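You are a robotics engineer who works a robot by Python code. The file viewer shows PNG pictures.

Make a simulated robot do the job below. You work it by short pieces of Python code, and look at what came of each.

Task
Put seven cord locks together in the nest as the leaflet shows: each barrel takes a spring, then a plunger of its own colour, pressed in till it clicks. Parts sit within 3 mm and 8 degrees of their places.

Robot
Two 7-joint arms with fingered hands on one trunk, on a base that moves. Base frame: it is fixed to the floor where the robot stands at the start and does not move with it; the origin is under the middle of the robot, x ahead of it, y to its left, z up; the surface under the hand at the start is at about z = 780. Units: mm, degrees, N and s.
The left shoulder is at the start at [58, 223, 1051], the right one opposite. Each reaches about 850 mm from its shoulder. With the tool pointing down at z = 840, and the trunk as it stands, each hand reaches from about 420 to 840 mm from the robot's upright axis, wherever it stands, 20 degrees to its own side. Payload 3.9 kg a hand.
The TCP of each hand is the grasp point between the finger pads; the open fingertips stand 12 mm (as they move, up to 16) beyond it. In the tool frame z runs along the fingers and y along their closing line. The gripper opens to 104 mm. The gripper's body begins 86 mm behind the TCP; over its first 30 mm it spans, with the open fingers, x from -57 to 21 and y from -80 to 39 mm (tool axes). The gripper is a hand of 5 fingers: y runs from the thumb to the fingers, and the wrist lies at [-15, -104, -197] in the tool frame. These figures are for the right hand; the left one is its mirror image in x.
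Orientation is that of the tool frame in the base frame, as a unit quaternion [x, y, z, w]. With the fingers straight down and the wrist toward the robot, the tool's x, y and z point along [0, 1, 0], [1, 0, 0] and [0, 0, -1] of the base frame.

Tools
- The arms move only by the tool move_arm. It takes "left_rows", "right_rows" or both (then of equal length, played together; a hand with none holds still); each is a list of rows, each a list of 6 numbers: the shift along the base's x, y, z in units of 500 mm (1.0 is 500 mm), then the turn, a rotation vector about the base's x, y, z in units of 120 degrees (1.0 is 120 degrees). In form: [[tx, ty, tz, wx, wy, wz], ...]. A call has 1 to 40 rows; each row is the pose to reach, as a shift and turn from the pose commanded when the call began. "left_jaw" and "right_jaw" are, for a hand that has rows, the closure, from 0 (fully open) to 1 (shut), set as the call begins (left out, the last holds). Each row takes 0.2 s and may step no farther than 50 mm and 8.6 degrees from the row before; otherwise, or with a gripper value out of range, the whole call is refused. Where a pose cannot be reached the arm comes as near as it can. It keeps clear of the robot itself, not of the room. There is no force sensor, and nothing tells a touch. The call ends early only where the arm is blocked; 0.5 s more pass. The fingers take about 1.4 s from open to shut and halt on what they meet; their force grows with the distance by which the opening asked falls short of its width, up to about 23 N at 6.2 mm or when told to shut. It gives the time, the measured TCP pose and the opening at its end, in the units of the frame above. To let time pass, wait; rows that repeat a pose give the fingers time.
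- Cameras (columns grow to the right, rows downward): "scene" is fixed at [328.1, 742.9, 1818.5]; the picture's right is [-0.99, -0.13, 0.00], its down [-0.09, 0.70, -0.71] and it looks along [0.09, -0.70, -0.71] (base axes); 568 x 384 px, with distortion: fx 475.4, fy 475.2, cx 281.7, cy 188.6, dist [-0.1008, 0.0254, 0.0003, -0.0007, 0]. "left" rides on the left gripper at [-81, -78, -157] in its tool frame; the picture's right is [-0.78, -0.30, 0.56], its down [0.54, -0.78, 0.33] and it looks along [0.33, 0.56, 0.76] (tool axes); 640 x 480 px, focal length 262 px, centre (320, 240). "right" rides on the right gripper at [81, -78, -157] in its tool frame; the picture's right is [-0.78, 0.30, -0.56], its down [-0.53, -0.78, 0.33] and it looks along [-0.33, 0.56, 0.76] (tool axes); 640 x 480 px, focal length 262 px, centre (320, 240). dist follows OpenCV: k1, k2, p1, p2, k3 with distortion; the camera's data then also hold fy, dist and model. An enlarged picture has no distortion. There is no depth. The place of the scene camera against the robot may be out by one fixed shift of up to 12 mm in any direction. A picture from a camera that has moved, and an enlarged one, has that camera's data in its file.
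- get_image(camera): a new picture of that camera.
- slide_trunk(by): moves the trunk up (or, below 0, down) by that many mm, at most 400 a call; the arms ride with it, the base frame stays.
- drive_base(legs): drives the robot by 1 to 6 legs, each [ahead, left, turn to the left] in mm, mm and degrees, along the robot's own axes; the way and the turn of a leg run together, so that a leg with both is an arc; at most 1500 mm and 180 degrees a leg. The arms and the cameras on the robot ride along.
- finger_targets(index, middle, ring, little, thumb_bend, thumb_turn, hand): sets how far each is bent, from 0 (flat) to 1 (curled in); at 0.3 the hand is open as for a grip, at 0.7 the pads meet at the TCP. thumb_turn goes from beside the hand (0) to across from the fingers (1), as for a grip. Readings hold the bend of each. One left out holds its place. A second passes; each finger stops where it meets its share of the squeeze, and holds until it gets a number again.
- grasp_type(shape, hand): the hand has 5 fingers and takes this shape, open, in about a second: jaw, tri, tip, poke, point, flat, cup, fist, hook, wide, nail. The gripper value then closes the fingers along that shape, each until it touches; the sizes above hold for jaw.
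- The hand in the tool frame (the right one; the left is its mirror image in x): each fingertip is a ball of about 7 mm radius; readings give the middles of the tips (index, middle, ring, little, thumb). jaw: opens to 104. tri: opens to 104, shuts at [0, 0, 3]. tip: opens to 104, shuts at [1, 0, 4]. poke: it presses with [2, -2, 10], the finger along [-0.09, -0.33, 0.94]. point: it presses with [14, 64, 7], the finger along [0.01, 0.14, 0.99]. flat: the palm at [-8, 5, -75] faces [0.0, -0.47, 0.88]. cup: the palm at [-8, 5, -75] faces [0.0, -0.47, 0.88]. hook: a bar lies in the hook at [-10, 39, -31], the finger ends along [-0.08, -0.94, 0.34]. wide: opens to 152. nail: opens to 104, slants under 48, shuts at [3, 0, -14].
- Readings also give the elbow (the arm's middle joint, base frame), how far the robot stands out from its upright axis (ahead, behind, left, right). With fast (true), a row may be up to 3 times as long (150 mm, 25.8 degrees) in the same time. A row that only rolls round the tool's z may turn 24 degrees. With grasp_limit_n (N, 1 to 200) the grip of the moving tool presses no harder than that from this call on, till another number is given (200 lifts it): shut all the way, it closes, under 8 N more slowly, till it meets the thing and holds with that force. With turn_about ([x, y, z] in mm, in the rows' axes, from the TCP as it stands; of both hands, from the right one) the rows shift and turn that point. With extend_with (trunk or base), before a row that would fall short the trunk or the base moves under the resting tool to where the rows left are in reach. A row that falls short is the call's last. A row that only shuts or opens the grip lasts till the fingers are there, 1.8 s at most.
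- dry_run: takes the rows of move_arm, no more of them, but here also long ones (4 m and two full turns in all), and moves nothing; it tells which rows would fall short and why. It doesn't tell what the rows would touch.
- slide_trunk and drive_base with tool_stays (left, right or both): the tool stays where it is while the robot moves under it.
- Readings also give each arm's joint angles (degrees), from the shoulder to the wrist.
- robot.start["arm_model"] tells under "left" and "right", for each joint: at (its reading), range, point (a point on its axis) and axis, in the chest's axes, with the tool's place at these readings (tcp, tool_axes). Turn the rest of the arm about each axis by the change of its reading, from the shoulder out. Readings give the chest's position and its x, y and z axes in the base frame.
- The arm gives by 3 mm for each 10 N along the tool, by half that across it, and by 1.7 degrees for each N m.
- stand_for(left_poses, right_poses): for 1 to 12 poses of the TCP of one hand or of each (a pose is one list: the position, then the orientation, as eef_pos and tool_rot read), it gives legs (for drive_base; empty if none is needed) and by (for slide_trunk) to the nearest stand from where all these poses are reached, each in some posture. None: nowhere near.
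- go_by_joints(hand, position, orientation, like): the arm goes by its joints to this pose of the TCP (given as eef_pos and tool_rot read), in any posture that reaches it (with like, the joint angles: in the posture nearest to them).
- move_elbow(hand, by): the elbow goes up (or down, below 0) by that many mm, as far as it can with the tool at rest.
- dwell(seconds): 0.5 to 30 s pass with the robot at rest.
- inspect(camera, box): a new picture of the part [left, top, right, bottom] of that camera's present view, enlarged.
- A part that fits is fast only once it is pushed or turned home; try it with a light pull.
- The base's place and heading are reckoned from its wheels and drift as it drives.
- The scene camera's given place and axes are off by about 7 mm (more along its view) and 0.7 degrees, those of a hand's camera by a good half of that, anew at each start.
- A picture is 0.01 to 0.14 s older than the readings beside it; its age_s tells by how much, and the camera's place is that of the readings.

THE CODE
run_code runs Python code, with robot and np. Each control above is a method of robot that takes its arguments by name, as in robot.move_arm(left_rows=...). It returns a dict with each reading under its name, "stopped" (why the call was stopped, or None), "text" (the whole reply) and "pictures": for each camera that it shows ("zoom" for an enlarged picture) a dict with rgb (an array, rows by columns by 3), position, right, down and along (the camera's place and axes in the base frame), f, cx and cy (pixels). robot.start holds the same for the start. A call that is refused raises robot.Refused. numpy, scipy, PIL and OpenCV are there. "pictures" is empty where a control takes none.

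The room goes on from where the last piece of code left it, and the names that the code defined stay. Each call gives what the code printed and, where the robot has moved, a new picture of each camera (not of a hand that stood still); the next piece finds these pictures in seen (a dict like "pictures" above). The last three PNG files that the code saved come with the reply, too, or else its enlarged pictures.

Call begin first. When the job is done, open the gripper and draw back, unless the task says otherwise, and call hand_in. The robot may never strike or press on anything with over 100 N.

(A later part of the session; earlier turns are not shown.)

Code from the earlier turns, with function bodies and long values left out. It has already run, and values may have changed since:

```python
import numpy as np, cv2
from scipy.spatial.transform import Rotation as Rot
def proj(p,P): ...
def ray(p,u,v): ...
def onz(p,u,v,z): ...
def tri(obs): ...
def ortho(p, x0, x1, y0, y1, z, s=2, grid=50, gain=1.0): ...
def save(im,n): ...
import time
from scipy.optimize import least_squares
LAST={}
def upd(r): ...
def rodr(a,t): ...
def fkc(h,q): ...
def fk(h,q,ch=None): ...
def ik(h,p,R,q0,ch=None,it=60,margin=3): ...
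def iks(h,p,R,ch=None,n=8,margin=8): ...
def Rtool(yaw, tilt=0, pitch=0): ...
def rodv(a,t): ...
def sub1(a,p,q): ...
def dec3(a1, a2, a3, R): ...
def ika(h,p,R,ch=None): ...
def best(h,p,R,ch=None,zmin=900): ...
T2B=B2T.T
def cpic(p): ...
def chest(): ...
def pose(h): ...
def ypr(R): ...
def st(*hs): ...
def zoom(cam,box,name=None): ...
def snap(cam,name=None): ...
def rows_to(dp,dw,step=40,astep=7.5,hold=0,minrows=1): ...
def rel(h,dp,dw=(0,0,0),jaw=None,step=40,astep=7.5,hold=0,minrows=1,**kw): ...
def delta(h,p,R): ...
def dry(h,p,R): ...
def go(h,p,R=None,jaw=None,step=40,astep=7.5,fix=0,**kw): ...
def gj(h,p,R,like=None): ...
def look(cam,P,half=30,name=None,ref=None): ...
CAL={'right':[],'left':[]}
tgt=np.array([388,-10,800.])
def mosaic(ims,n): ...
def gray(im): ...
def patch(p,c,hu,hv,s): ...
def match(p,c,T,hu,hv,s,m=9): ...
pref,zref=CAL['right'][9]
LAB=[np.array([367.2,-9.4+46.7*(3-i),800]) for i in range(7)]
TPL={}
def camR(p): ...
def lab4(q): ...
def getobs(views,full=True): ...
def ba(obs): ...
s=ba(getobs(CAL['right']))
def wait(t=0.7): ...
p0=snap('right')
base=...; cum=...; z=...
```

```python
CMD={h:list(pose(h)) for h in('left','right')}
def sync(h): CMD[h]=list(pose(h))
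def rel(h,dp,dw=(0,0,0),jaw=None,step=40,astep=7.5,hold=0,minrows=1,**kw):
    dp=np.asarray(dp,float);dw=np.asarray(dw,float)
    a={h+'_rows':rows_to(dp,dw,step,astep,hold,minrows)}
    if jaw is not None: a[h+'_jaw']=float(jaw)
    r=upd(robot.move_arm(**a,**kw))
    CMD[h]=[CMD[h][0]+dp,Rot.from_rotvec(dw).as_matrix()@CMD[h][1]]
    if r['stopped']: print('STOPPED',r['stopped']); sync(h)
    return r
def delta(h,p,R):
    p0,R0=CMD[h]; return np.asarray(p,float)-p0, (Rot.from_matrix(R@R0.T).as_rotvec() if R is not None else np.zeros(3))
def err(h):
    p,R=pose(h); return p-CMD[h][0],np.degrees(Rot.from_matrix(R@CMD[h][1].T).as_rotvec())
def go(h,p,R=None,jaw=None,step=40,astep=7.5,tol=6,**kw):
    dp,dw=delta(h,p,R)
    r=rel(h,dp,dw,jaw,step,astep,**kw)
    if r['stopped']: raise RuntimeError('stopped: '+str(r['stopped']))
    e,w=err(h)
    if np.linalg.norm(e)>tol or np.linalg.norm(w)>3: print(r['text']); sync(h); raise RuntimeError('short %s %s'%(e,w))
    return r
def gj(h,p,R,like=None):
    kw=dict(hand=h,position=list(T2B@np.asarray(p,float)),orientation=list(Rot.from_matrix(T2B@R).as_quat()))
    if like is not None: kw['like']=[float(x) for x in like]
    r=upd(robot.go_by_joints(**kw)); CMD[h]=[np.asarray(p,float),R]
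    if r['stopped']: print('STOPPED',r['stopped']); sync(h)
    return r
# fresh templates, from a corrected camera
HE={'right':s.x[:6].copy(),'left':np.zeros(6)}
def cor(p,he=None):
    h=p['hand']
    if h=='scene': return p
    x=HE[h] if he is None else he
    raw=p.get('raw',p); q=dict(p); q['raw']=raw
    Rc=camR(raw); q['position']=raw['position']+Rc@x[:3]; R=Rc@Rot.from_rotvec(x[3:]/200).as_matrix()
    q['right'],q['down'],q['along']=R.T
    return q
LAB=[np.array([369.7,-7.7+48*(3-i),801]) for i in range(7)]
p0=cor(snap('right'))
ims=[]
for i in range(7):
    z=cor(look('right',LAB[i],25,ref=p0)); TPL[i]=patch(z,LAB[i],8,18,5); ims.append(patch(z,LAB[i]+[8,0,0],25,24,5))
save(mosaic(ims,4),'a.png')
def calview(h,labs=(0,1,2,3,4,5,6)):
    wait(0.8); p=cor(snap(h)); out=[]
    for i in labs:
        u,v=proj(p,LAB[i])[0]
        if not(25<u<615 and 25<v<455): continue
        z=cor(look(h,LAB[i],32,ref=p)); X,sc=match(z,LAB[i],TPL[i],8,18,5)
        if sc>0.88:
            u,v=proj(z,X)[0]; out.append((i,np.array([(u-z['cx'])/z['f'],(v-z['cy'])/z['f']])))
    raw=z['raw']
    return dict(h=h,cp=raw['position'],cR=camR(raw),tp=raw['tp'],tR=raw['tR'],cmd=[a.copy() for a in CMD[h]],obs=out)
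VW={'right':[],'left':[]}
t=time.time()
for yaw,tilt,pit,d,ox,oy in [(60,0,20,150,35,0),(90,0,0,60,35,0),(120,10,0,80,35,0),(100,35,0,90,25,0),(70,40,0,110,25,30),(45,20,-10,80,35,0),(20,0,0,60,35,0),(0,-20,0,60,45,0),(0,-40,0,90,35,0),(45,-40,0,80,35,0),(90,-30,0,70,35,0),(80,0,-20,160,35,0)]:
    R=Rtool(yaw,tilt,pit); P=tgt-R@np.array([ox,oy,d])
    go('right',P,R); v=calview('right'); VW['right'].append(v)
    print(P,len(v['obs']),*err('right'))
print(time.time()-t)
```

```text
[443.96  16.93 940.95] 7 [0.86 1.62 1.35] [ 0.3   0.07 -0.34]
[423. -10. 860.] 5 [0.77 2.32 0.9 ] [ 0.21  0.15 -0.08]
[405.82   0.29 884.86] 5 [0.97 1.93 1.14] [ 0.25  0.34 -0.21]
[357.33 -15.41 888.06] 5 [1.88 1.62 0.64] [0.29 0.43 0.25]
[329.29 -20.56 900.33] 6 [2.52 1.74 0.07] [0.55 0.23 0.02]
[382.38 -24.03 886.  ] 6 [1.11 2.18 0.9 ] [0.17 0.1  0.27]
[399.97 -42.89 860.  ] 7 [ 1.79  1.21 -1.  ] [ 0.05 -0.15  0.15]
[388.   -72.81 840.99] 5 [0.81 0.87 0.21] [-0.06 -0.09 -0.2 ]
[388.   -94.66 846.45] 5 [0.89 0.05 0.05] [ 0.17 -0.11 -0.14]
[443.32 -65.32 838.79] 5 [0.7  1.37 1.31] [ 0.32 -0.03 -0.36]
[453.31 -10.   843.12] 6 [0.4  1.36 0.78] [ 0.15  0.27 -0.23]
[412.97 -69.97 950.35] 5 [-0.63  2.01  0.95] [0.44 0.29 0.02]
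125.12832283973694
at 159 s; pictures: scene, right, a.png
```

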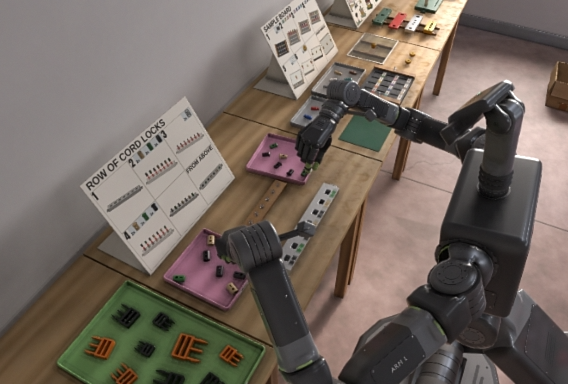

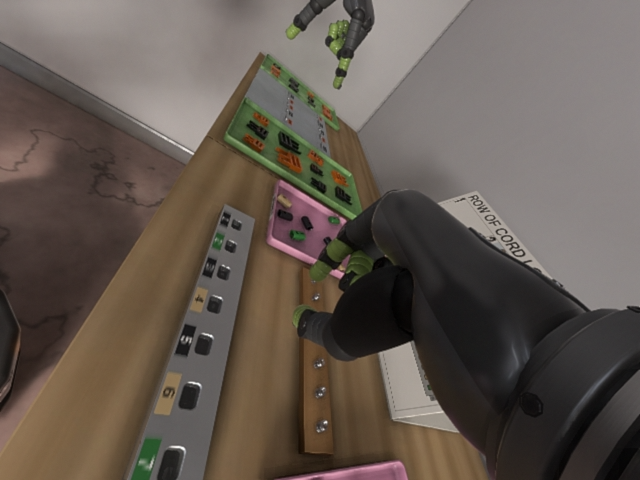

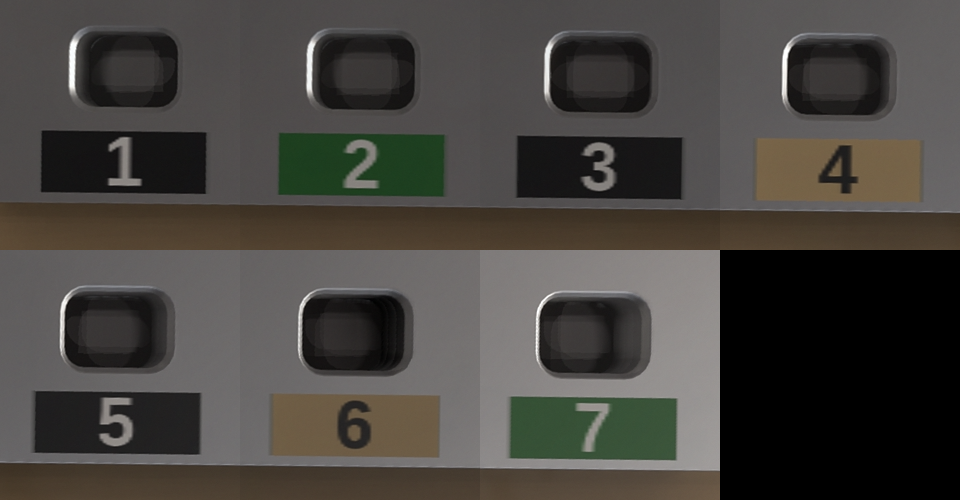

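```python
def debias(h,views):
    e=np.mean([v['tp']-v['cmd'][0] for v in views],0); w=np.mean([Rot.from_matrix(v['cmd'][1].T@v['tR']).as_rotvec() for v in views],0)
    CMD[h]=[CMD[h][0]+e,CMD[h][1]@Rot.from_rotvec(w).as_matrix()]
    print('debias',e,np.degrees(w), np.degrees(np.std([Rot.from_matrix(v['cmd'][1].T@v['tR']).as_rotvec() for v in views],0)))
debias('right',VW['right'])
print(np.mean([v['tR'].T@(v['cp']-v['tp']) for v in VW['right']],0))
def ba2(hs):
    V=[v for h in hs for v in VW[h]]; nh=len(hs)
    M={h:(np.mean([v['tR'].T@(v['cp']-v['tp']) for v in VW[h]],0),Rot.from_matrix([v['tR'].T@v['cR'] for v in VW[h]]).mean().as_matrix()) for h in hs}
    def f(x):
        he={h:x[6*i:6*i+6] for i,h in enumerate(hs)}; o=6*nh
        L=np.c_[x[o:o+14].reshape(7,2),np.full(7,x[o+14])]; D=x[o+15:].reshape(-1,6); out=[]
        for v,d in zip(V,D):
            h=v['h']; Rc=v['cR']@Rot.from_rotvec(d[3:]/200).as_matrix()
            pc=0.5*(v['cp']+v['tp']+v['cR']@M[h][1].T@M[h][0])+d[:3]+Rc@he[h][:3]
            Rc=Rc@Rot.from_rotvec(he[h][3:]/200).as_matrix()
            for i,xy in v['obs']:
                q=Rc.T@(L[i]-pc); out+=list((q[:2]/q[2]-xy)*q[2]/0.08)
        return np.r_[out,(D[:,:3]/0.4).ravel(),(D[:,3:]/0.15).ravel(),x[:o]/np.tile([4,4,4,2,2,2],nh)]
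    s=least_squares(f,np.r_[np.concatenate([HE[h] for h in hs]),np.array(LAB)[:,:2].ravel(),801,np.zeros(6*len(V))],loss='soft_l1')
    o=6*nh; sd=np.sqrt(np.diag(np.linalg.inv(s.jac.T@s.jac)))
    print('he',s.x[:o],'sd',sd[:o]); print('L',s.x[o:o+15],sd[o:o+15]); print('rms',np.sqrt((s.fun**2).mean())); print(s.x[o+15:].reshape(-1,6).T)
    return s,M
s,M=ba2(['right'])
```

```text
debias [1.01 1.52 0.61] [-0.27  0.21  0.09] [0.11 0.14 0.14]
[  81.59  -78.63 -156.92]
he [ 4.32 -2.25  3.31 -0.03 -0.47  0.78] sd [0.5  0.44 1.18 0.22 0.17 0.23]
L [ 370.72  131.57  371.03   85.01  371.38   38.42  371.7    -8.14  372.03  -54.72  372.37 -101.27  372.73 -147.93  802.75] [0.29 0.68 0.27 0.49 0.25 0.33 0.24 0.26 0.25 0.33 0.28 0.49 0.31 0.68 0.38]
rms 0.38869157290575274
[[ 0.02  0.11 -0.39 -0.35  0.1  -0.38 -0.21  0.09  0.05  0.27  0.11  0.5 ]
 [-0.23 -0.22  0.01  0.15 -0.34  0.07 -0.17 -0.15  0.59  0.12  0.16  0.15]
 [ 0.21  0.05 -0.4  -0.52  0.36 -0.23  0.43  0.16  0.06 -0.13 -0.12  0.03]
 [-0.02 -0.09  0.08  0.01 -0.08 -0.02  0.02 -0.    0.02  0.03  0.    0.04]
 [-0.    0.07 -0.09 -0.07  0.07 -0.06 -0.02  0.04 -0.   -0.01  0.1  -0.03]
 [-0.19  0.13 -0.03  0.03  0.07 -0.02 -0.13  0.16  0.06 -0.06  0.09 -0.15]]
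at 159 s; pictures: none, as the robot has not moved
```

```python
HE['right']=s.x[:6].copy()
LAB=[np.r_[s.x[6+2*i:8+2*i],s.x[20]] for i in range(7)]
R=Rtool(60,0,20); go('right',tgt-R@np.array([35,0,130]),R); wait()
p0=cor(snap('right')); ims=[]; TOP=[]
for i in range(7):
    z=cor(look('right',LAB[i]+[8,0,0],25,ref=p0)); TPL[i]=patch(z,LAB[i],8,18,5); TOP.append(z); ims.append(ortho(z,360,400,LAB[i][1]-20,LAB[i][1]+20,LAB[i][2],s=8,grid=5))
save(mosaic(ims,4),'a.png')
def tips(h):
    p,R=pose(h); return np.array(LAST[h+'_fingertips'])@R.T+p
def drawballs(z,Ps,r=7,im=None):
    im=z['rgb'].copy() if im is None else im
    for P in Ps:
        d=P-z['position']; d/=np.linalg.norm(d); a=np.cross(d,[0.3,0.1,1]);a/=np.linalg.norm(a);b=np.cross(d,a)
        t=np.linspace(0,2*np.pi,40); uv=proj(z,P+r*(np.outer(np.cos(t),a)+np.outer(np.sin(t),b)))
        cv2.polylines(im,[np.round(uv*8).astype(np.int32)],True,(255,0,0),1,cv2.LINE_AA,3)
    return im
z=cor(look('right',pose('right')[0],25,ref=p0)); save(drawballs(z,tips('right')[[0,4]]),'b.png'); print(LAST['right_fingertips'])
go('right',[380,-330,980],Rtool(45))
upd(robot.move_arm(left_rows=[[0]*6]*2,left_jaw=0.8))
for yaw,tilt,pit,d,ox,oy in [(60,0,20,150,35,0),(90,0,0,60,35,0),(120,10,0,80,35,0),(100,35,0,90,25,0),(70,40,0,110,25,30),(45,20,-10,80,35,0),(20,0,0,60,35,0),(0,-20,0,60,45,0),(0,-40,0,90,35,0),(45,-40,0,80,35,0),(90,-30,0,70,35,0),(80,0,-20,160,35,0)]:
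    R=Rtool(-yaw,-tilt,pit); P=tgt-R@np.array([-ox,oy,d])
    go('left',P,R); v=calview('left'); VW['left'].append(v)
    print(P,len(v['obs']),*err('left'))
debias('left',VW['left'])
s,M=ba2(['right','left'])
```

```text
[[0.0, 18.0, 5.0], [-9.1, -3.6, -46.7], [-24.4, -6.1, -54.6], [-36.4, -7.8, -62.1], [0.3, -18.1, 2.7]]
[443.96 -36.93 940.95] 6 [ 1.46 -0.75  1.65] [ 0.04 -0.07 -0.15]
[423. -10. 860.] 6 [ 1.55 -0.17  2.2 ] [-0.21 -0.15 -0.2 ]
[405.82 -20.29 884.86] 5 [1.04 0.46 1.54] [0.16 0.01 0.14]
[357.33  -4.59 888.06] 5 [0.37 0.46 2.14] [-0.09  0.21  0.08]
[329.29   0.56 900.33] 5 [1.55 0.75 2.57] [ 0.17 -0.08 -0.21]
[382.38   4.03 886.  ] 5 [ 0.47 -0.1   3.2 ] [ 0.11  0.02 -0.2 ]
[399.97  22.89 860.  ] 6 [-0.32 -0.5   1.8 ] [ 0.16  0.16 -0.34]
[388.    52.81 840.99] 5 [0.16 0.52 3.11] [0.29 0.26 0.03]
[388.    74.66 846.45] 5 [ 2.24 -0.55  2.35] [0.05 0.05 0.08]
[443.32  45.32 838.79] 3 [-0.44 -0.3   1.61] [-0.43 -0.06  0.09]
[453.31 -10.   843.12] 4 [ 1.6  -0.24  2.98] [-0.08  0.2   0.21]
[412.97  49.97 950.35] 5 [ 1.49 -0.8   2.25] [-0.1  -0.08 -0.05]
debias [ 0.93 -0.1   2.28] [-0.03  0.01  0.06] [0.16 0.16 0.17]
he [ 4.4  -1.87  3.71  0.11 -0.49  0.81 -2.5   1.49  2.97  0.51 -0.86  0.06] sd [0.41 0.37 0.89 0.17 0.16 0.18 0.4  0.35 0.87 0.18 0.15 0.2 ]
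L [ 371.03  131.31  371.35   84.78  371.7    38.21  372.02   -8.29  372.37  -54.81  372.7  -101.29  373.07 -147.86  802.68] [0.23 0.5  0.2  0.36 0.19 0.24 0.18 0.19 0.19 0.25 0.2  0.38 0.23 0.52 0.28]
rms 0.4728469955966003
[[ 0.09  0.15 -0.32 -0.27  0.25 -0.28 -0.02  0.37  0.32  0.44  0.21  0.57 -0.22 -0.71 -0.16  0.2  -0.62  0.29  0.61 -0.35 -0.12  0.34 -1.01 -0.39]
 [-0.31 -0.34 -0.24 -0.02 -0.42  0.09 -0.1  -0.1   0.57  0.12  0.02  0.07  0.34 -0.06 -0.3  -0.19 -0.06  0.44  0.45  0.11  0.46  0.2  -0.06 -0.31]
 [ 0.2   0.05 -0.42 -0.67  0.17 -0.31  0.48  0.29  0.18 -0.11 -0.03 -0.08  0.63 -0.15 -0.04 -0.25  0.22 -0.11  0.04 -0.33  0.14  0.06  0.17 -0.16]
 [-0.02 -0.11  0.04 -0.02 -0.07 -0.02  0.05  0.03  0.06  0.04 -0.01  0.    0.03  0.11  0.2  -0.12 -0.04 -0.14 -0.06 -0.05 -0.02  0.06  0.08 -0.01]
 [ 0.01  0.07 -0.09 -0.07  0.06 -0.06 -0.01  0.04 -0.02 -0.01  0.12 -0.03  0.05  0.06  0.03 -0.06 -0.02 -0.05 -0.13  0.01  0.01  0.05  0.04 -0.02]
 [-0.18  0.14 -0.01  0.04  0.07 -0.01 -0.12  0.15  0.01 -0.07  0.1  -0.15  0.17  0.03  0.1  -0.15 -0.25 -0.02 -0.09  0.26  0.03  0.1  -0.03 -0.13]]
at 202 s; pictures: scene, right, left, a.png, b.png
```

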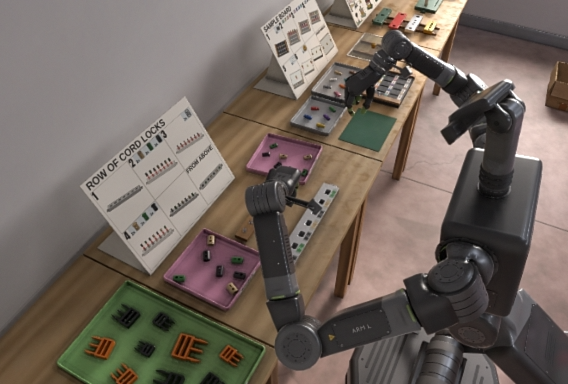

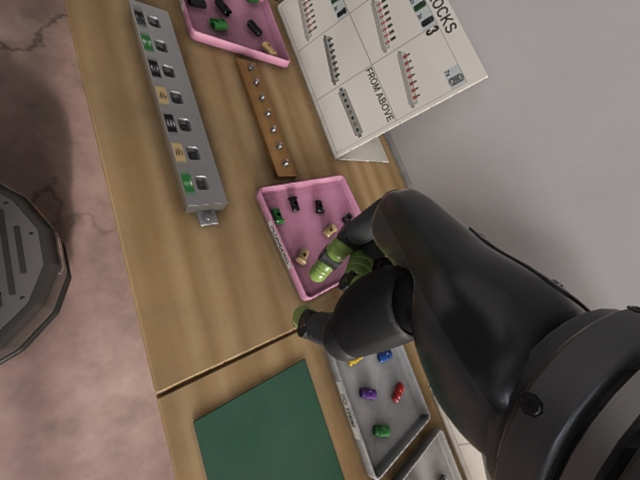

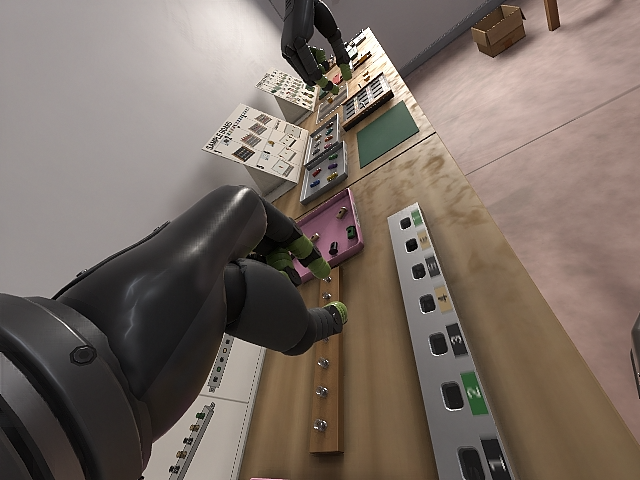

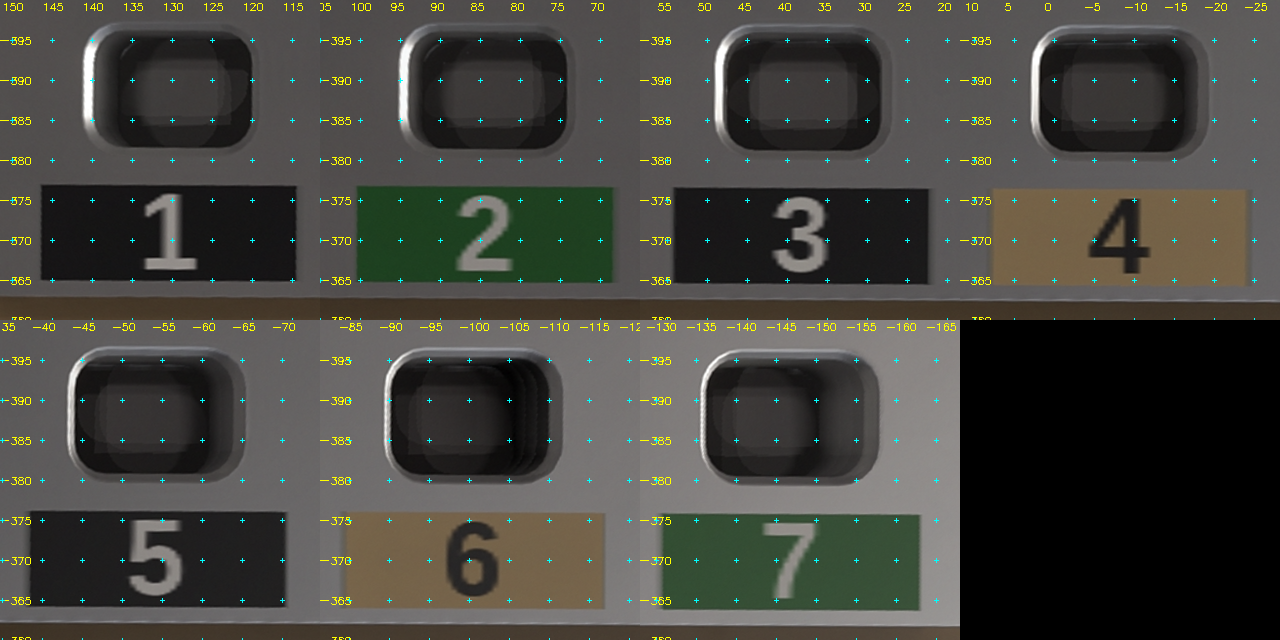

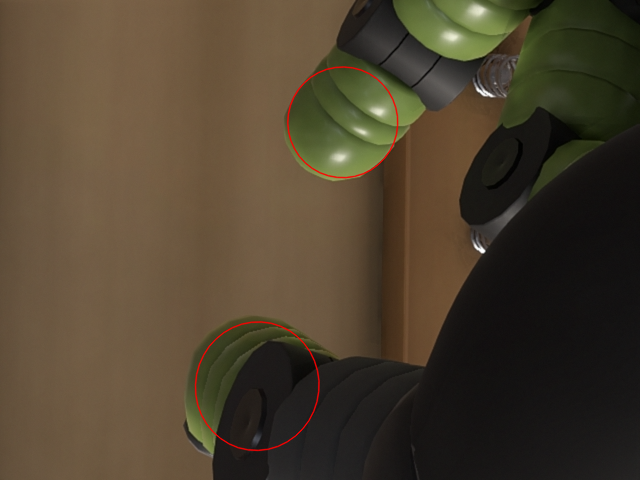

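```python
HE['right']=s.x[:6].copy();HE['left']=s.x[6:12].copy()
POCK=[np.array([388.45+0.18*(3-i),-8.25+46.17*(3-i),802.7]) for i in range(7)]
BAR={'g1':[615,310],'k1':[592,212],'t1':[607,162],'k2':[530,240],'g2':[507,187],'k3':[476,226],'t2':[470,272]}
def survey(h,pts,half=22,z=790):
    wait(0.8); p=cor(snap(h)); out={}
    for k,c in pts.items(): out[k]=cor(look(h,np.r_[c[:2],z],half,ref=p))
    return out
R=Rtool(-60,0,20); go('left',np.array([540,235,790])-R@np.array([-95,0,130]),R); st('left')
SB1=survey('left',BAR)
save(mosaic([SB1[k]['rgb'][::2,::2] for k in BAR],4),'a.png')
save(mosaic([ortho(SB1[k],c[0]-25,c[0]+25,c[1]-25,c[1]+25,790,s=6,grid=10,gain=1.5) for k,c in BAR.items()],4),'b.png')
print(SB1['g1']['position'])
```

```text
clock: 204.0
left_eef_pos: [651.6, 1.8, 915.8]
left_tool_rot: [0.99, 0.069, -0.016, -0.126]
left_width: 20.1
left_shape: tip
left_bend: [0.62, 0.93, 0.95, 0.96, 0.63, 1.0]
left_fingertips: [[-0.1, 16.6, 4.3], [9.0, -4.2, -46.7], [25.0, -7.3, -55.1], [36.3, -8.0, -62.1], [0.2, -19.3, 3.6]]
left_joint angles: [103.7, 8.4, -44.7, 8.9, 65.4, -91.0, -61.7]
left_elbow: [370.3, 137.7, 1093.8]
left hand out of reach, approached as far as the arm can: row 7 (row 7: the arm is stretched; short by 4.0 mm and 1.0 degrees)
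right_eef_pos: [248.1, -439.9, 980.5]
right_tool_rot: [0.534, 0.846, -0.002, 0.0]
right_width: 21.1
right_shape: tip
right_bend: [0.62, 0.93, 0.95, 0.96, 0.63, 1.0]
right_fingertips: [[0.0, 18.0, 5.0], [-9.1, -3.6, -46.7], [-24.4, -6.1, -54.6], [-36.4, -7.8, -62.1], [0.3, -18.1, 2.7]]
right_joint angles: [75.1, 71.1, -36.1, 106.4, 99.2, -85.4, -11.8]
right_elbow: [-95.8, -528.7, 1018.4]
left joints allow a turn about the tool's z of: [0.0, 0.0]
trunk travel left (down, up): [-175.0, 216.0]
robot x, y, heading: [-74.7, 26.8, -19.8]
stands out: [768.0, 422.0, 335.0, 604.0]
chest position: [-57.1, 19.1, 1059.5]
chest axes: [[0.9262, -0.3389, -0.1654], [0.3438, 0.939, 0.0012], [0.1549, -0.058, 0.9862]]
Traceback (most recent call last):
  File "code23", line 9, in <module>
    R=Rtool(-60,0,20); go('left',np.array([540,235,790])-R@np.array([-95,0,130]),R); st('left')
                       ~~^^^^^^^^^^^^^^^^^^^^^^^^^^^^^^^^^^^^^^^^^^^^^^^^^^^^^^^^^^
  File "code20", line 21, in go
    if np.linalg.norm(e)>tol or np.linalg.norm(w)>3: print(r['text']); sync(h); raise RuntimeError('short %s %s'%(e,w))
                                                                                ^^^^^^^^^^^^^^^^^^^^^^^^^^^^^^^^^^^^^^^
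RuntimeError: short [-30.88 -24.79   3.64] [-5.16 -1.9  -2.38]
at 204 s; pictures: scene, left
```

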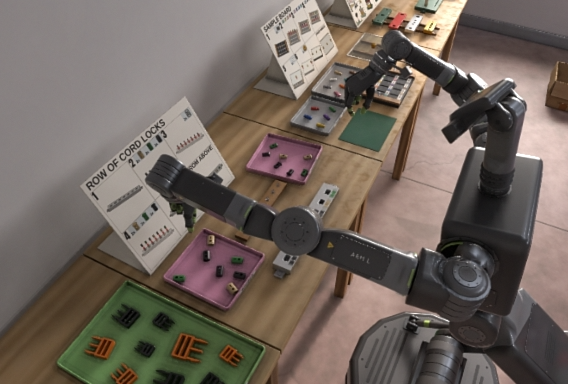

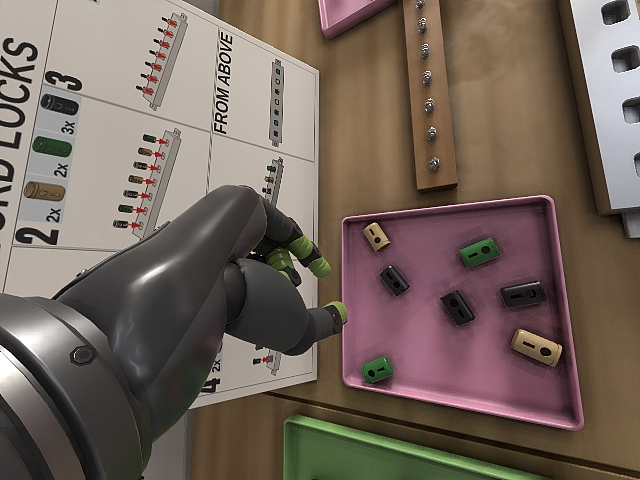

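```python
SB1=survey('left',BAR); PL1=cor(snap('left'))
def check(h,p,R):
    dp,dw=delta(h,p,R); t=robot.dry_run(**{h+'_rows':rows_to(dp,dw)})['text']
    return t.startswith('every row'),t
def gos(h,p,R,**kw):
    ok,t=check(h,p,R)
    if not ok: raise RuntimeError(t[:700])
    return go(h,p,R,**kw)
R=Rtool(-45,-15,0); gos('left',np.array([540,235,790])-R@np.array([-45,40,130]),R); st('left')
SB2=survey('left',BAR); PL2=cor(snap('left'))
save(mosaic([cv2.resize(S_[k]['rgb'],(320,240),interpolation=cv2.INTER_AREA) for S_ in(SB1,SB2) for k in BAR],4),'a.png')
save(mosaic([ortho(S_[k],c[0]-25,c[0]+25,c[1]-25,c[1]+25,790,s=6,grid=10,gain=1.5) for S_ in(SB1,SB2) for k,c in BAR.items()],4),'b.png')
print(SB1['g1']['position'],SB2['g1']['position'])
```

```text
left [517.59 270.81 929.2 ] ypr [-45.09 -15.31  -0.04] w 20.1 q [70.1, 44.5, -31.8, 95.9, 63.5, -86.9, -17.5] stop None
[ 530.07  213.04 1086.51] [ 382.46  241.39 1059.35]
at 207 s; pictures: scene, left, a.png, b.png
```

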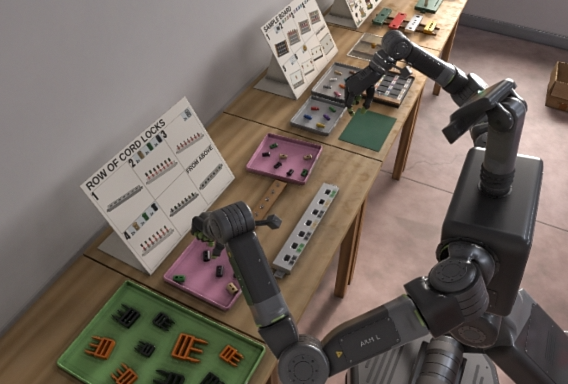

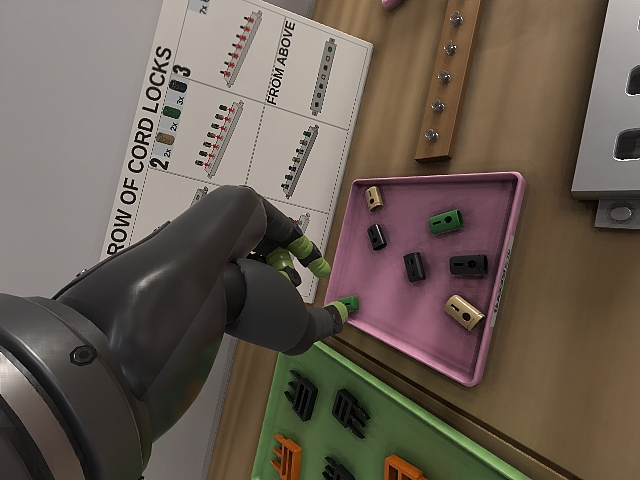

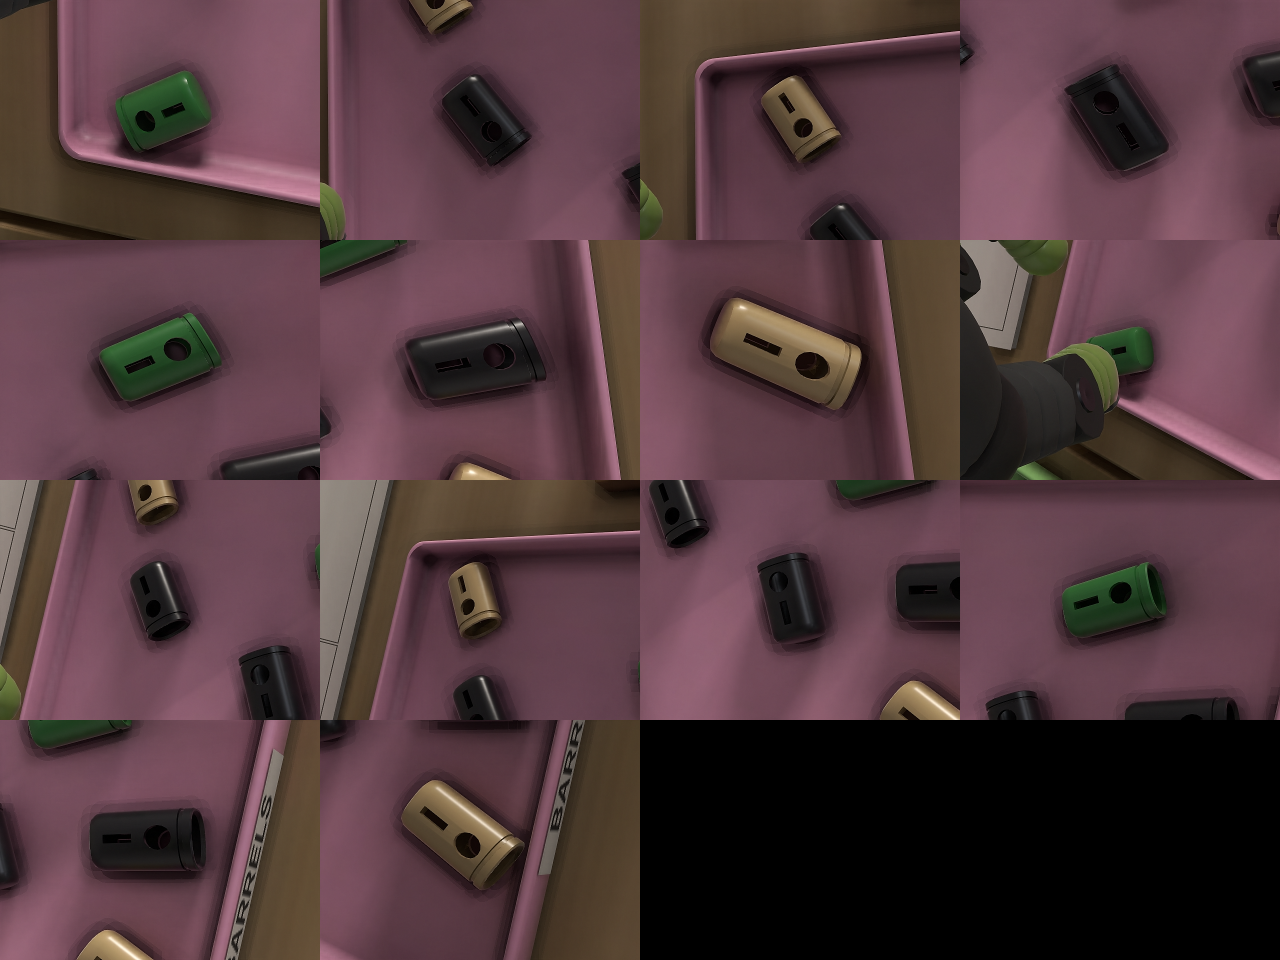

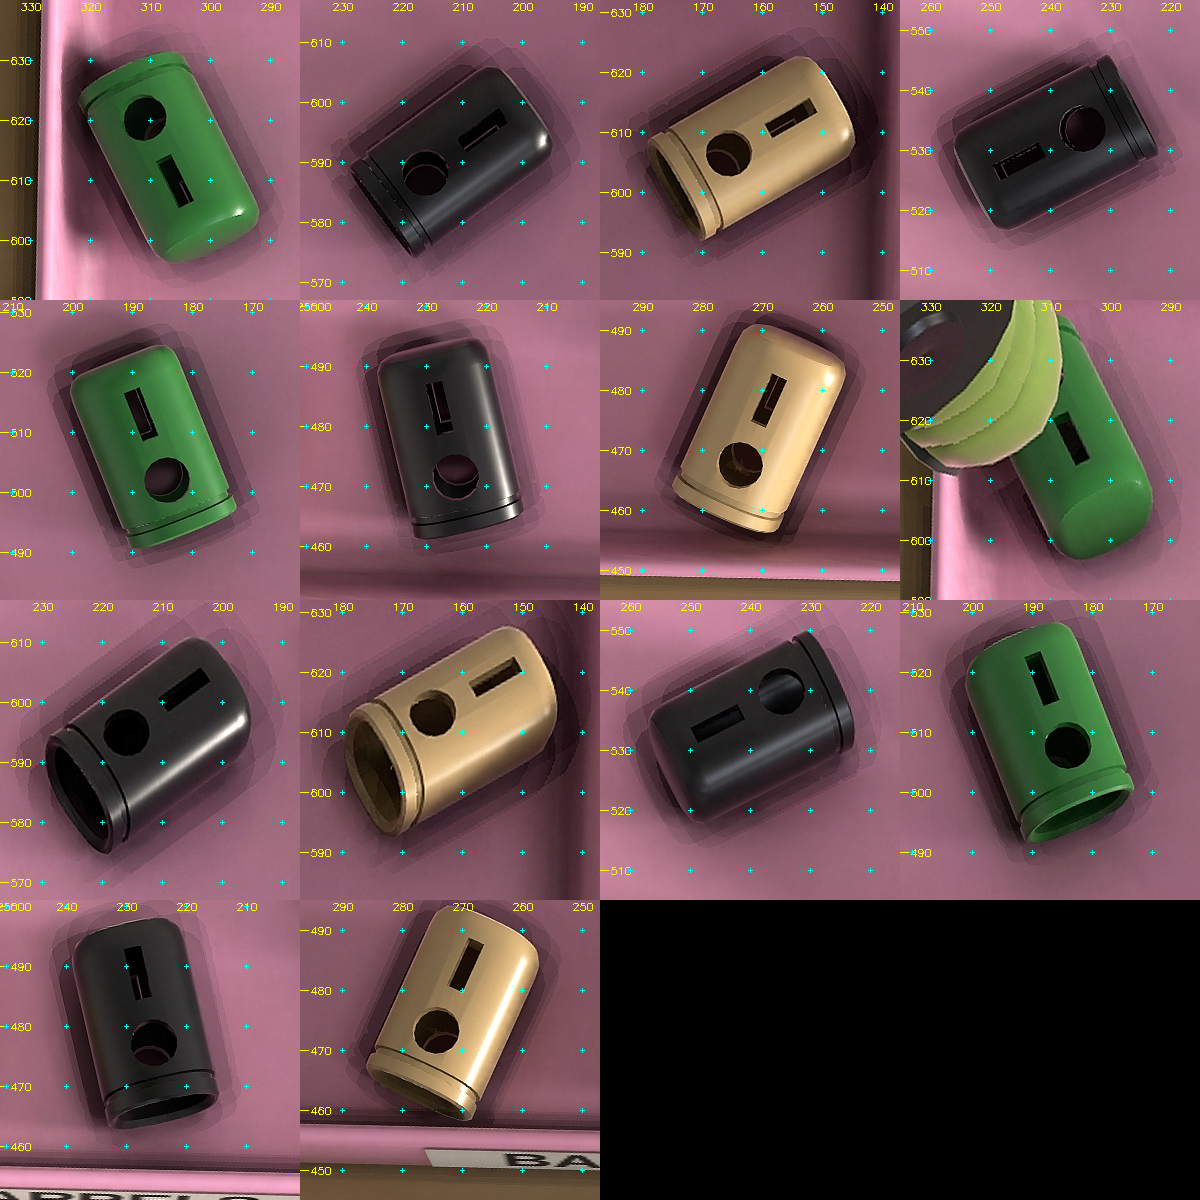

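```python
def opt(k,px,py,S_):
    c=BAR[k]; P=np.array([c[0]+25-(py%300)/6,c[1]+25-(px%300)/6,790]); return (S_[k],*proj(S_[k],P)[0])
hp={'k1':((426,173),(127,732)),'t1':((729,153),(432,712)),'k2':((1083,129),(781,691)),'g2':((167,480),(1068,746)),'k3':((456,477),(154,1043)),'t2':((741,465),(437,1030))}
sp={'k1':((482,131),(184,690)),'t1':((793,121),(496,678)),'k2':((1019,160),(717,724)),'g2':((141,414),(1042,678)),'k3':((439,407),(138,972)),'t2':((769,400),(466,965))}
for k in hp:
    a,ra=tri([opt(k,*hp[k][0],SB1),opt(k,*hp[k][1],SB2)]); b,rb=tri([opt(k,*sp[k][0],SB1),opt(k,*sp[k][1],SB2)])
    print(k,a,ra,b,rb,np.linalg.norm(a-b),np.degrees(np.arctan2(*(a-b)[1::-1])))
save(mosaic([ortho(S_['g2'],485,530,165,210,z,s=14,grid=5,gain=1.6) for S_,z in((SB1,794),(SB2,794))],2),'a.png')
# tray, leaflet
save(mosaic([ortho(S_,420,720,100,360,795,s=2.2,grid=20,gain=1.3) for S_ in(PL1,PL2)],2),'b.png')
```

```text
k1 [586.07 216.39 801.18] [0.51 0.51] [592.79 207.35 801.19] [0.45 0.45] 11.269106194680383 126.62863386801396
t1 [603.69 167.73 801.19] [0.44 0.44] [608.69 157.62 801.69] [0.49 0.49] 11.294890477608714 116.30267312574468
k2 [533.49 234.41 800.61] [0.69 0.69] [528.5  244.71 800.1 ] [0.64 0.64] 11.457182346135998 -64.11507706339678
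g2 [503.03 185.6  799.81] [0.49 0.49] [513.7  189.86 800.31] [0.51 0.51] 11.491825325737604 -158.25989058837828
k3 [473.57 225.26 799.88] [0.67 0.67] [484.88 227.92 800.15] [0.6 0.6] 11.614773846761484 -166.78583730143478
t2 [469.74 272.18 800.21] [0.75 0.75] [480.19 267.61 800.16] [0.68 0.68] 11.407758469095816 156.37442888653007
at 207 s; pictures: a.png, b.png
```

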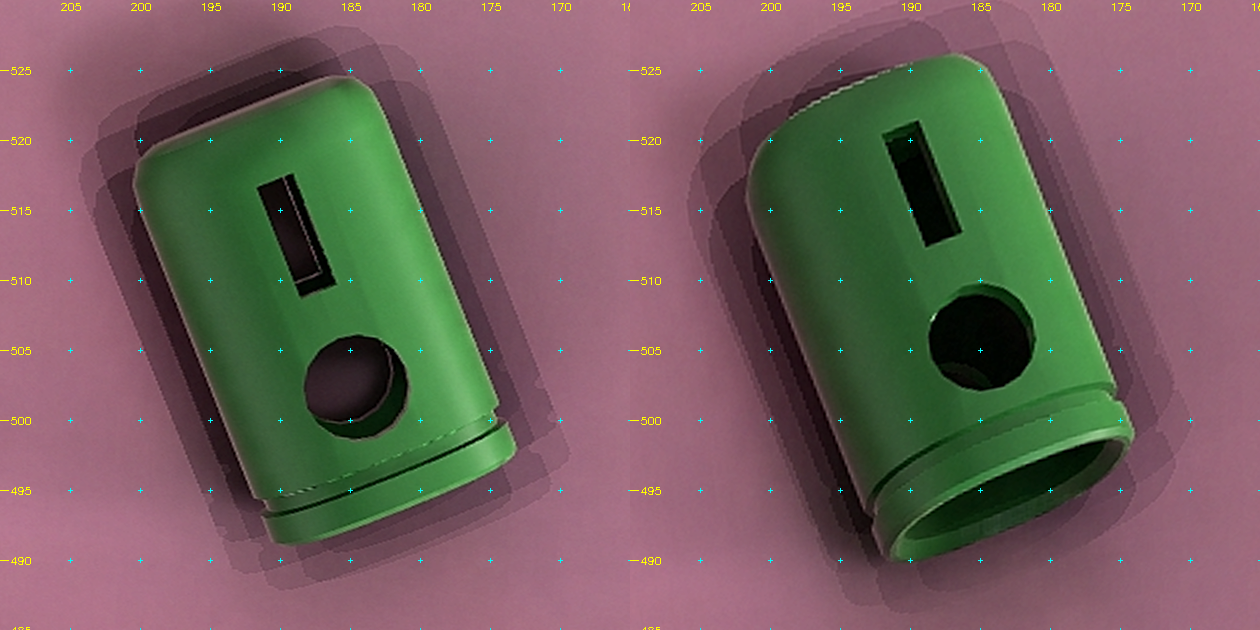

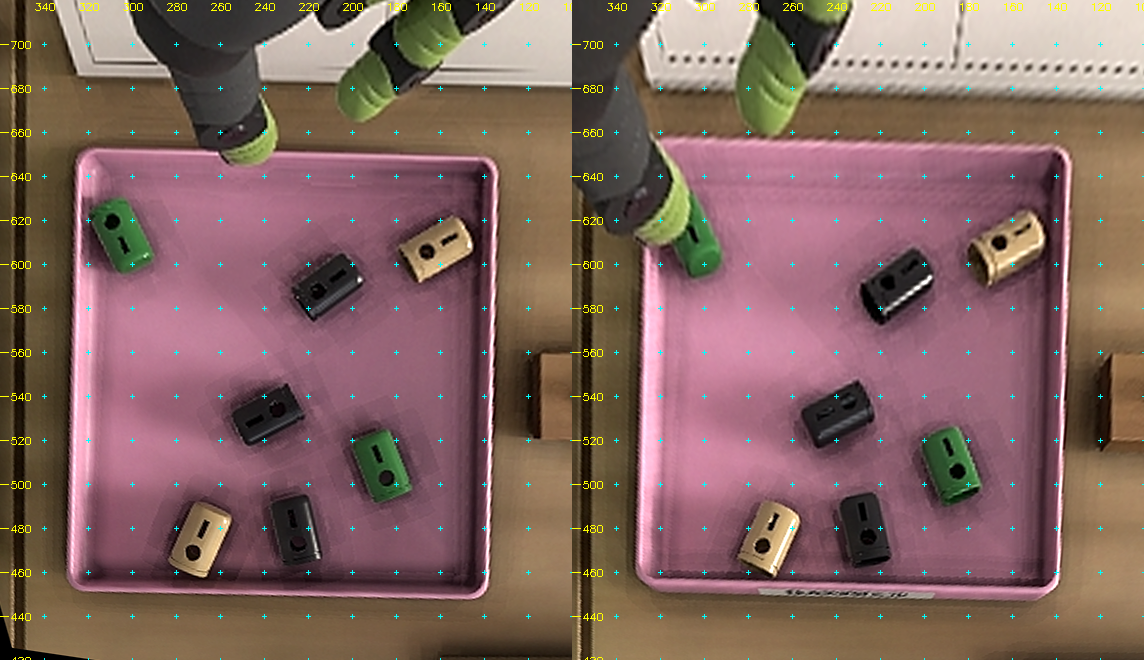

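```python
from scipy.spatial import ConvexHull
from scipy.ndimage import map_coordinates, gaussian_filter
def stadium(a,b,z,n=12):
    t=np.linspace(-np.pi/2,np.pi/2,n); c=a-b
    A=np.c_[c+b*np.cos(t),b*np.sin(t)]; s=np.c_[np.linspace(c,-c,5)[1:-1],np.full(3,b)]
    A=np.vstack([A,s]); A=np.vstack([A,-A]); return np.c_[A,np.full(len(A),z)]
def face_y(x,a,b): return np.sqrt(np.maximum(b*b-np.maximum(np.abs(x)-(a-b),0)**2,0))
def m_barrel(d):
    a,b,L,rf,hz,hr,s0,s1,sw,wi=d
    hull=np.vstack([stadium(a-.3,b-.3,0),stadium(a,b,-.3)]+[stadium(a-rf+rf*np.cos(t),b-rf+rf*np.cos(t),-L+rf-rf*np.sin(t)) for t in np.linspace(0,np.pi/2,5)])
    cur=[]
    t=np.linspace(0,2*np.pi,25)
    for s in(1,-1):
        x=hr*np.cos(t); cur.append((np.c_[x,s*face_y(x,a,b),-hz+hr*np.sin(t)],np.array([0,s,0.]),0.2))
        k=np.array([[sw,-s0],[sw,-s1],[-sw,-s1],[-sw,-s0],[sw,-s0]]); cur.append((np.c_[k[:,0],np.full(5,s*b),k[:,1]],np.array([0,s,0.]),0.2))
    r=stadium(a-wi,b-wi,0); cur.append((np.vstack([r,r[:1]]),np.array([0,0,1.]),0.25))
    return [hull],cur
DB=np.array([9,6.3,30.5,2.5,9.5,3.65,16.7,25.2,1.35,1.0])
def allpts(m): return np.vstack(m[0]+[c[0] for c in m[1]])
def contour(m,P,R,p,ds=0.7):
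    # returns index pairs, blend, 2D normals
    A=allpts(m); W=A@R.T+P; uv=proj(p,W); segs=[]; o=0; polys=[]
    for hi,hh in enumerate(m[0]):
        v=ConvexHull(uv[o:o+len(hh)]).vertices+o; o+=len(hh); segs+=[(i,j,hi) for i,j in zip(v,np.roll(v,-1))]; polys.append(uv[v].astype(np.float32))
    view=R.T@(p['position']-P); view/=np.linalg.norm(view)
    for c,n,th in m[1]:
        if n@view>th: segs+=[(o+i,o+i+1,-1) for i in range(len(c)-1)]
        o+=len(c)
    sc=p['f']/((P-p['position'])@p['along']); I=[];J=[];B=[];N=[]
    acc=0
    for i,j,hi in segs:
        e=uv[j]-uv[i]; l=np.linalg.norm(e)
        if l<1e-6: continue
        acc+=l/sc/ds; n=int(acc); acc-=n
        for k in range(n):
            b=(k+.5)/n; q=uv[i]+b*e
            if hi>=0 and any(cv2.pointPolygonTest(pl,(float(q[0]),float(q[1])),True)>-0.3*sc for k2,pl in enumerate(polys) if k2!=hi): continue
            I.append(i);J.append(j);B.append(b);N.append([e[1]/l,-e[0]/l])
    return np.array(I),np.array(J),np.array(B)[:,None],np.array(N),sc
def prep(p):
    if 'lg' not in p: p['lg']=gaussian_filter(np.sqrt(p['rgb'].astype(np.float32)+4),(0.9,0.9,0))
    return p['lg']
def fit(mf,d,P,R,pics,ranges=(2.5,1.5,0.8,0.5,0.4),free=(),prior=None,masks=None,verbose=True):
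    P=np.array(P,float);R=np.array(R);d=np.array(d,float);free=list(free); P0,R0=P.copy(),R.copy()
    prior=np.array([3,3,3,15,15,15.]) if prior is None else np.array(prior,float)
    for rg in ranges:
        m=mf(d); A=allpts(m); data=[]
        for ip,p in enumerate(pics):
            I,J,B,N,sc=contour(m,P,R,p); X=(A[I]*(1-B)+A[J]*B)@R.T+P; uv=proj(p,X)
            t=np.arange(-rg*sc-1,rg*sc+1.01,0.5); G=uv[:,None,:]+t[None,:,None]*N[:,None,:]; im=prep(p)
            V=np.stack([map_coordinates(im[...,c],[G[...,1]-.0,G[...,0]-.0],order=1,mode='nearest') for c in range(3)],-1)
            g=np.linalg.norm(V[:,2:]-V[:,:-2],axis=-1); tt=t[1:-1]
            k=(np.minimum(g,1.2)*0.7+0.3*g)*np.exp(-.5*(tt/(rg*sc*0.9))**2); k=k.argmax(1); gs=g[np.arange(len(g)),k]
            ok=(gs>0.12)&(k>0)&(k<len(tt)-1)&(uv[:,0]>2)&(uv[:,1]>2)&(uv[:,0]<im.shape[1]-3)&(uv[:,1]<im.shape[0]-3)
            if masks is not None and masks[ip] is not None:
                ok&=masks[ip][np.clip(uv[:,1].astype(int),0,im.shape[0]-1),np.clip(uv[:,0].astype(int),0,im.shape[1]-1)]==0
            data.append((p,I[ok],J[ok],B[ok],N[ok],sc,(uv+tt[k][:,None]*N)[ok],np.sqrt(np.minimum(gs[ok]/0.5,1))))
        def f(x):
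            dd=d.copy(); dd[free]+=x[6:]; AA=allpts(mf(dd)) if free else A
            RR=R@Rot.from_rotvec(np.radians(x[3:6])).as_matrix(); PP=P+x[:3]; out=[]
            for p,I,J,B,N,sc,tg,w in data:
                if len(I): out.append(w*((proj(p,(AA[I]*(1-B)+AA[J]*B)@RR.T+PP)-tg)*N).sum(1)/sc)
            pr=np.r_[PP-P0,np.degrees(Rot.from_matrix(R0.T@RR).as_rotvec())]/prior*0.15
            return np.concatenate(out),pr
        x=np.zeros(6+len(free))
        for it in range(6):
            r,pr=f(x); Jm=[];Jp=[]
            if it%3==0:
                for k in range(len(x)):
                    e=np.zeros(len(x));e[k]=0.01; r2,p2=f(x+e); Jm.append((r2-r)/0.01); Jp.append((p2-pr)/0.01)
                JM=np.array(Jm).T;JP=np.array(Jp).T
            w=1/(1+(r/(0.25*rg))**2)
            H=JM.T@(JM*w[:,None])+JP.T@JP*6+1e-4*np.eye(len(x)); x=x-np.linalg.solve(H,JM.T@(w*r)+6*JP.T@pr)
        P=P+x[:3];R=R@Rot.from_rotvec(np.radians(x[3:6])).as_matrix(); d[free]+=x[6:]
    r,_=f(x); q=(np.abs(r)<0.15).mean()
    if verbose: print('fit n=%d inl=%.2f'%(len(r),q),'sd',np.sqrt(np.diag(np.linalg.inv(H)))[:6]*0.3)
    return P,R,d,q
def overlay(p,mf,d,P,R,gain=1.6,im=None,col=(255,0,0)):
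    m=mf(d); A=allpts(m); I,J,B,N,sc=contour(m,P,R,p,0.5); uv=proj(p,(A[I]*(1-B)+A[J]*B)@R.T+P)
    if im is None: im=(255*(p['rgb']/255.)**(1/gain)).astype(np.uint8).copy()
    for q in uv: cv2.circle(im,(int(q[0]*8),int(q[1]*8)),7,col,-1,cv2.LINE_AA,3)
    return im
def crop(im,p,P,half=25,size=400):
    u,v=proj(p,P)[0]; sc=p['f']/((P-p['position'])@p['along']); k=size/(2*half*sc)
    return cv2.warpAffine(im,np.array([[k,0,size/2-k*u],[0,k,size/2-k*v]]),(size,size),flags=cv2.INTER_CUBIC)
def Rlie(head):
    z=np.array([np.cos(np.radians(head)),np.sin(np.radians(head)),0]); y=np.array([0,0,1.]); return np.c_[np.cross(y,z),y,z]
BP={}
ims=[]
for k in hp:
    a,_=tri([opt(k,*hp[k][0],SB1),opt(k,*hp[k][1],SB2)]); b,_=tri([opt(k,*sp[k][0],SB1),opt(k,*sp[k][1],SB2)])
    R=Rlie(np.degrees(np.arctan2(*(a-b)[1::-1]))); P=a+R[:,2]*9.5-[0,0,6.3]
    for S_ in(SB1,):
        P1,R1,d,q=fit(m_barrel,DB,P,R,[S_[k]],prior=[3,3,.01,.1,10,.1],free=[0,2,4,5,6,7,8]); print(k,P1,d)
        P2,R2,d2,q=fit(m_barrel,DB,P,R,[SB2[k]],prior=[3,3,.01,.1,10,.1],free=[0,1,2,4,5,6,7,8,9]); print(k,P2,d2)
    ims+=[crop(overlay(SB1[k],m_barrel,d,P1,R1),SB1[k],P1-R1[:,2]*15,22,320),crop(overlay(SB2[k],m_barrel,d2,P2,R2),SB2[k],P1-R1[:,2]*15,22,320)]
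save(mosaic(ims,4),'a.png')
```

```text
fit n=196 inl=0.83 sd [0.07 0.07 0.01 0.08 0.26 0.08]
k1 [580.7  223.35 794.88] [ 9.25  6.3  29.31  2.5   8.98  3.6  16.37 24.74  1.07  1.  ]
fit n=239 inl=0.97 sd [0.06 0.05 0.01 0.08 0.23 0.08]
k1 [580.36 224.47 794.88] [ 9.22  6.59 29.72  2.5   9.32  3.7  16.64 24.9   1.33  0.5 ]
fit n=191 inl=0.94 sd [0.07 0.07 0.01 0.08 0.25 0.08]
t1 [599.64 174.17 794.89] [ 9.39  6.3  28.34  2.5   7.73  3.53 15.18 23.54  1.26  1.  ]
fit n=288 inl=0.83 sd [0.05 0.05 0.01 0.08 0.12 0.08]
t1 [599.35 175.4  794.89] [  9.69   6.61  28.75   2.5    8.33   3.7  -85.4    4.87   0.02   1.95]
fit n=219 inl=0.90 sd [0.06 0.06 0.01 0.08 0.23 0.08]
k2 [537.62 225.75 794.31] [ 9.25  6.3  29.31  2.5   9.    3.64 16.33 24.52  1.34  1.  ]
fit n=204 inl=0.95 sd [0.08 0.07 0.01 0.08 0.25 0.08]
k2 [537.62 226.93 794.31] [ 9.18  6.58 29.77  2.5   9.09  3.72 16.31 24.75  1.39  1.  ]
fit n=212 inl=0.97 sd [0.05 0.06 0.01 0.08 0.21 0.08]
g2 [494.34 181.72 793.51] [ 9.44  6.3  29.78  2.5   9.21  3.64 16.47 24.77  1.34  1.  ]
fit n=255 inl=0.91 sd [0.04 0.06 0.01 0.08 0.21 0.08]
g2 [494.47 182.84 793.51] [ 9.63  6.82 29.61  2.5   9.1   3.71 16.45 24.85  1.36  0.79]
fit n=225 inl=0.91 sd [0.05 0.06 0.01 0.08 0.21 0.08]
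k3 [464.52 222.66 793.58] [ 9.28  6.3  29.8   2.5   9.25  3.6  16.58 24.75  1.35  1.  ]
fit n=258 inl=0.95 sd [0.04 0.06 0.01 0.08 0.2  0.08]
k3 [464.62 223.97 793.58] [ 9.38  6.67 29.63  2.5   9.1   3.67 16.48 24.92  1.36  0.61]
fit n=235 inl=0.98 sd [0.05 0.06 0.01 0.08 0.2  0.08]
t2 [461.29 275.32 793.91] [ 9.41  6.3  29.82  2.5   9.29  3.54 16.3  24.7   1.3   1.  ]
fit n=207 inl=0.88 sd [0.08 0.07 0.01 0.08 0.23 0.08]
t2 [461.36 276.84 793.91] [ 9.59  5.78 29.94  2.5   9.21  3.54 16.71 25.17  1.17  1.  ]
at 207 s; pictures: a.png
```

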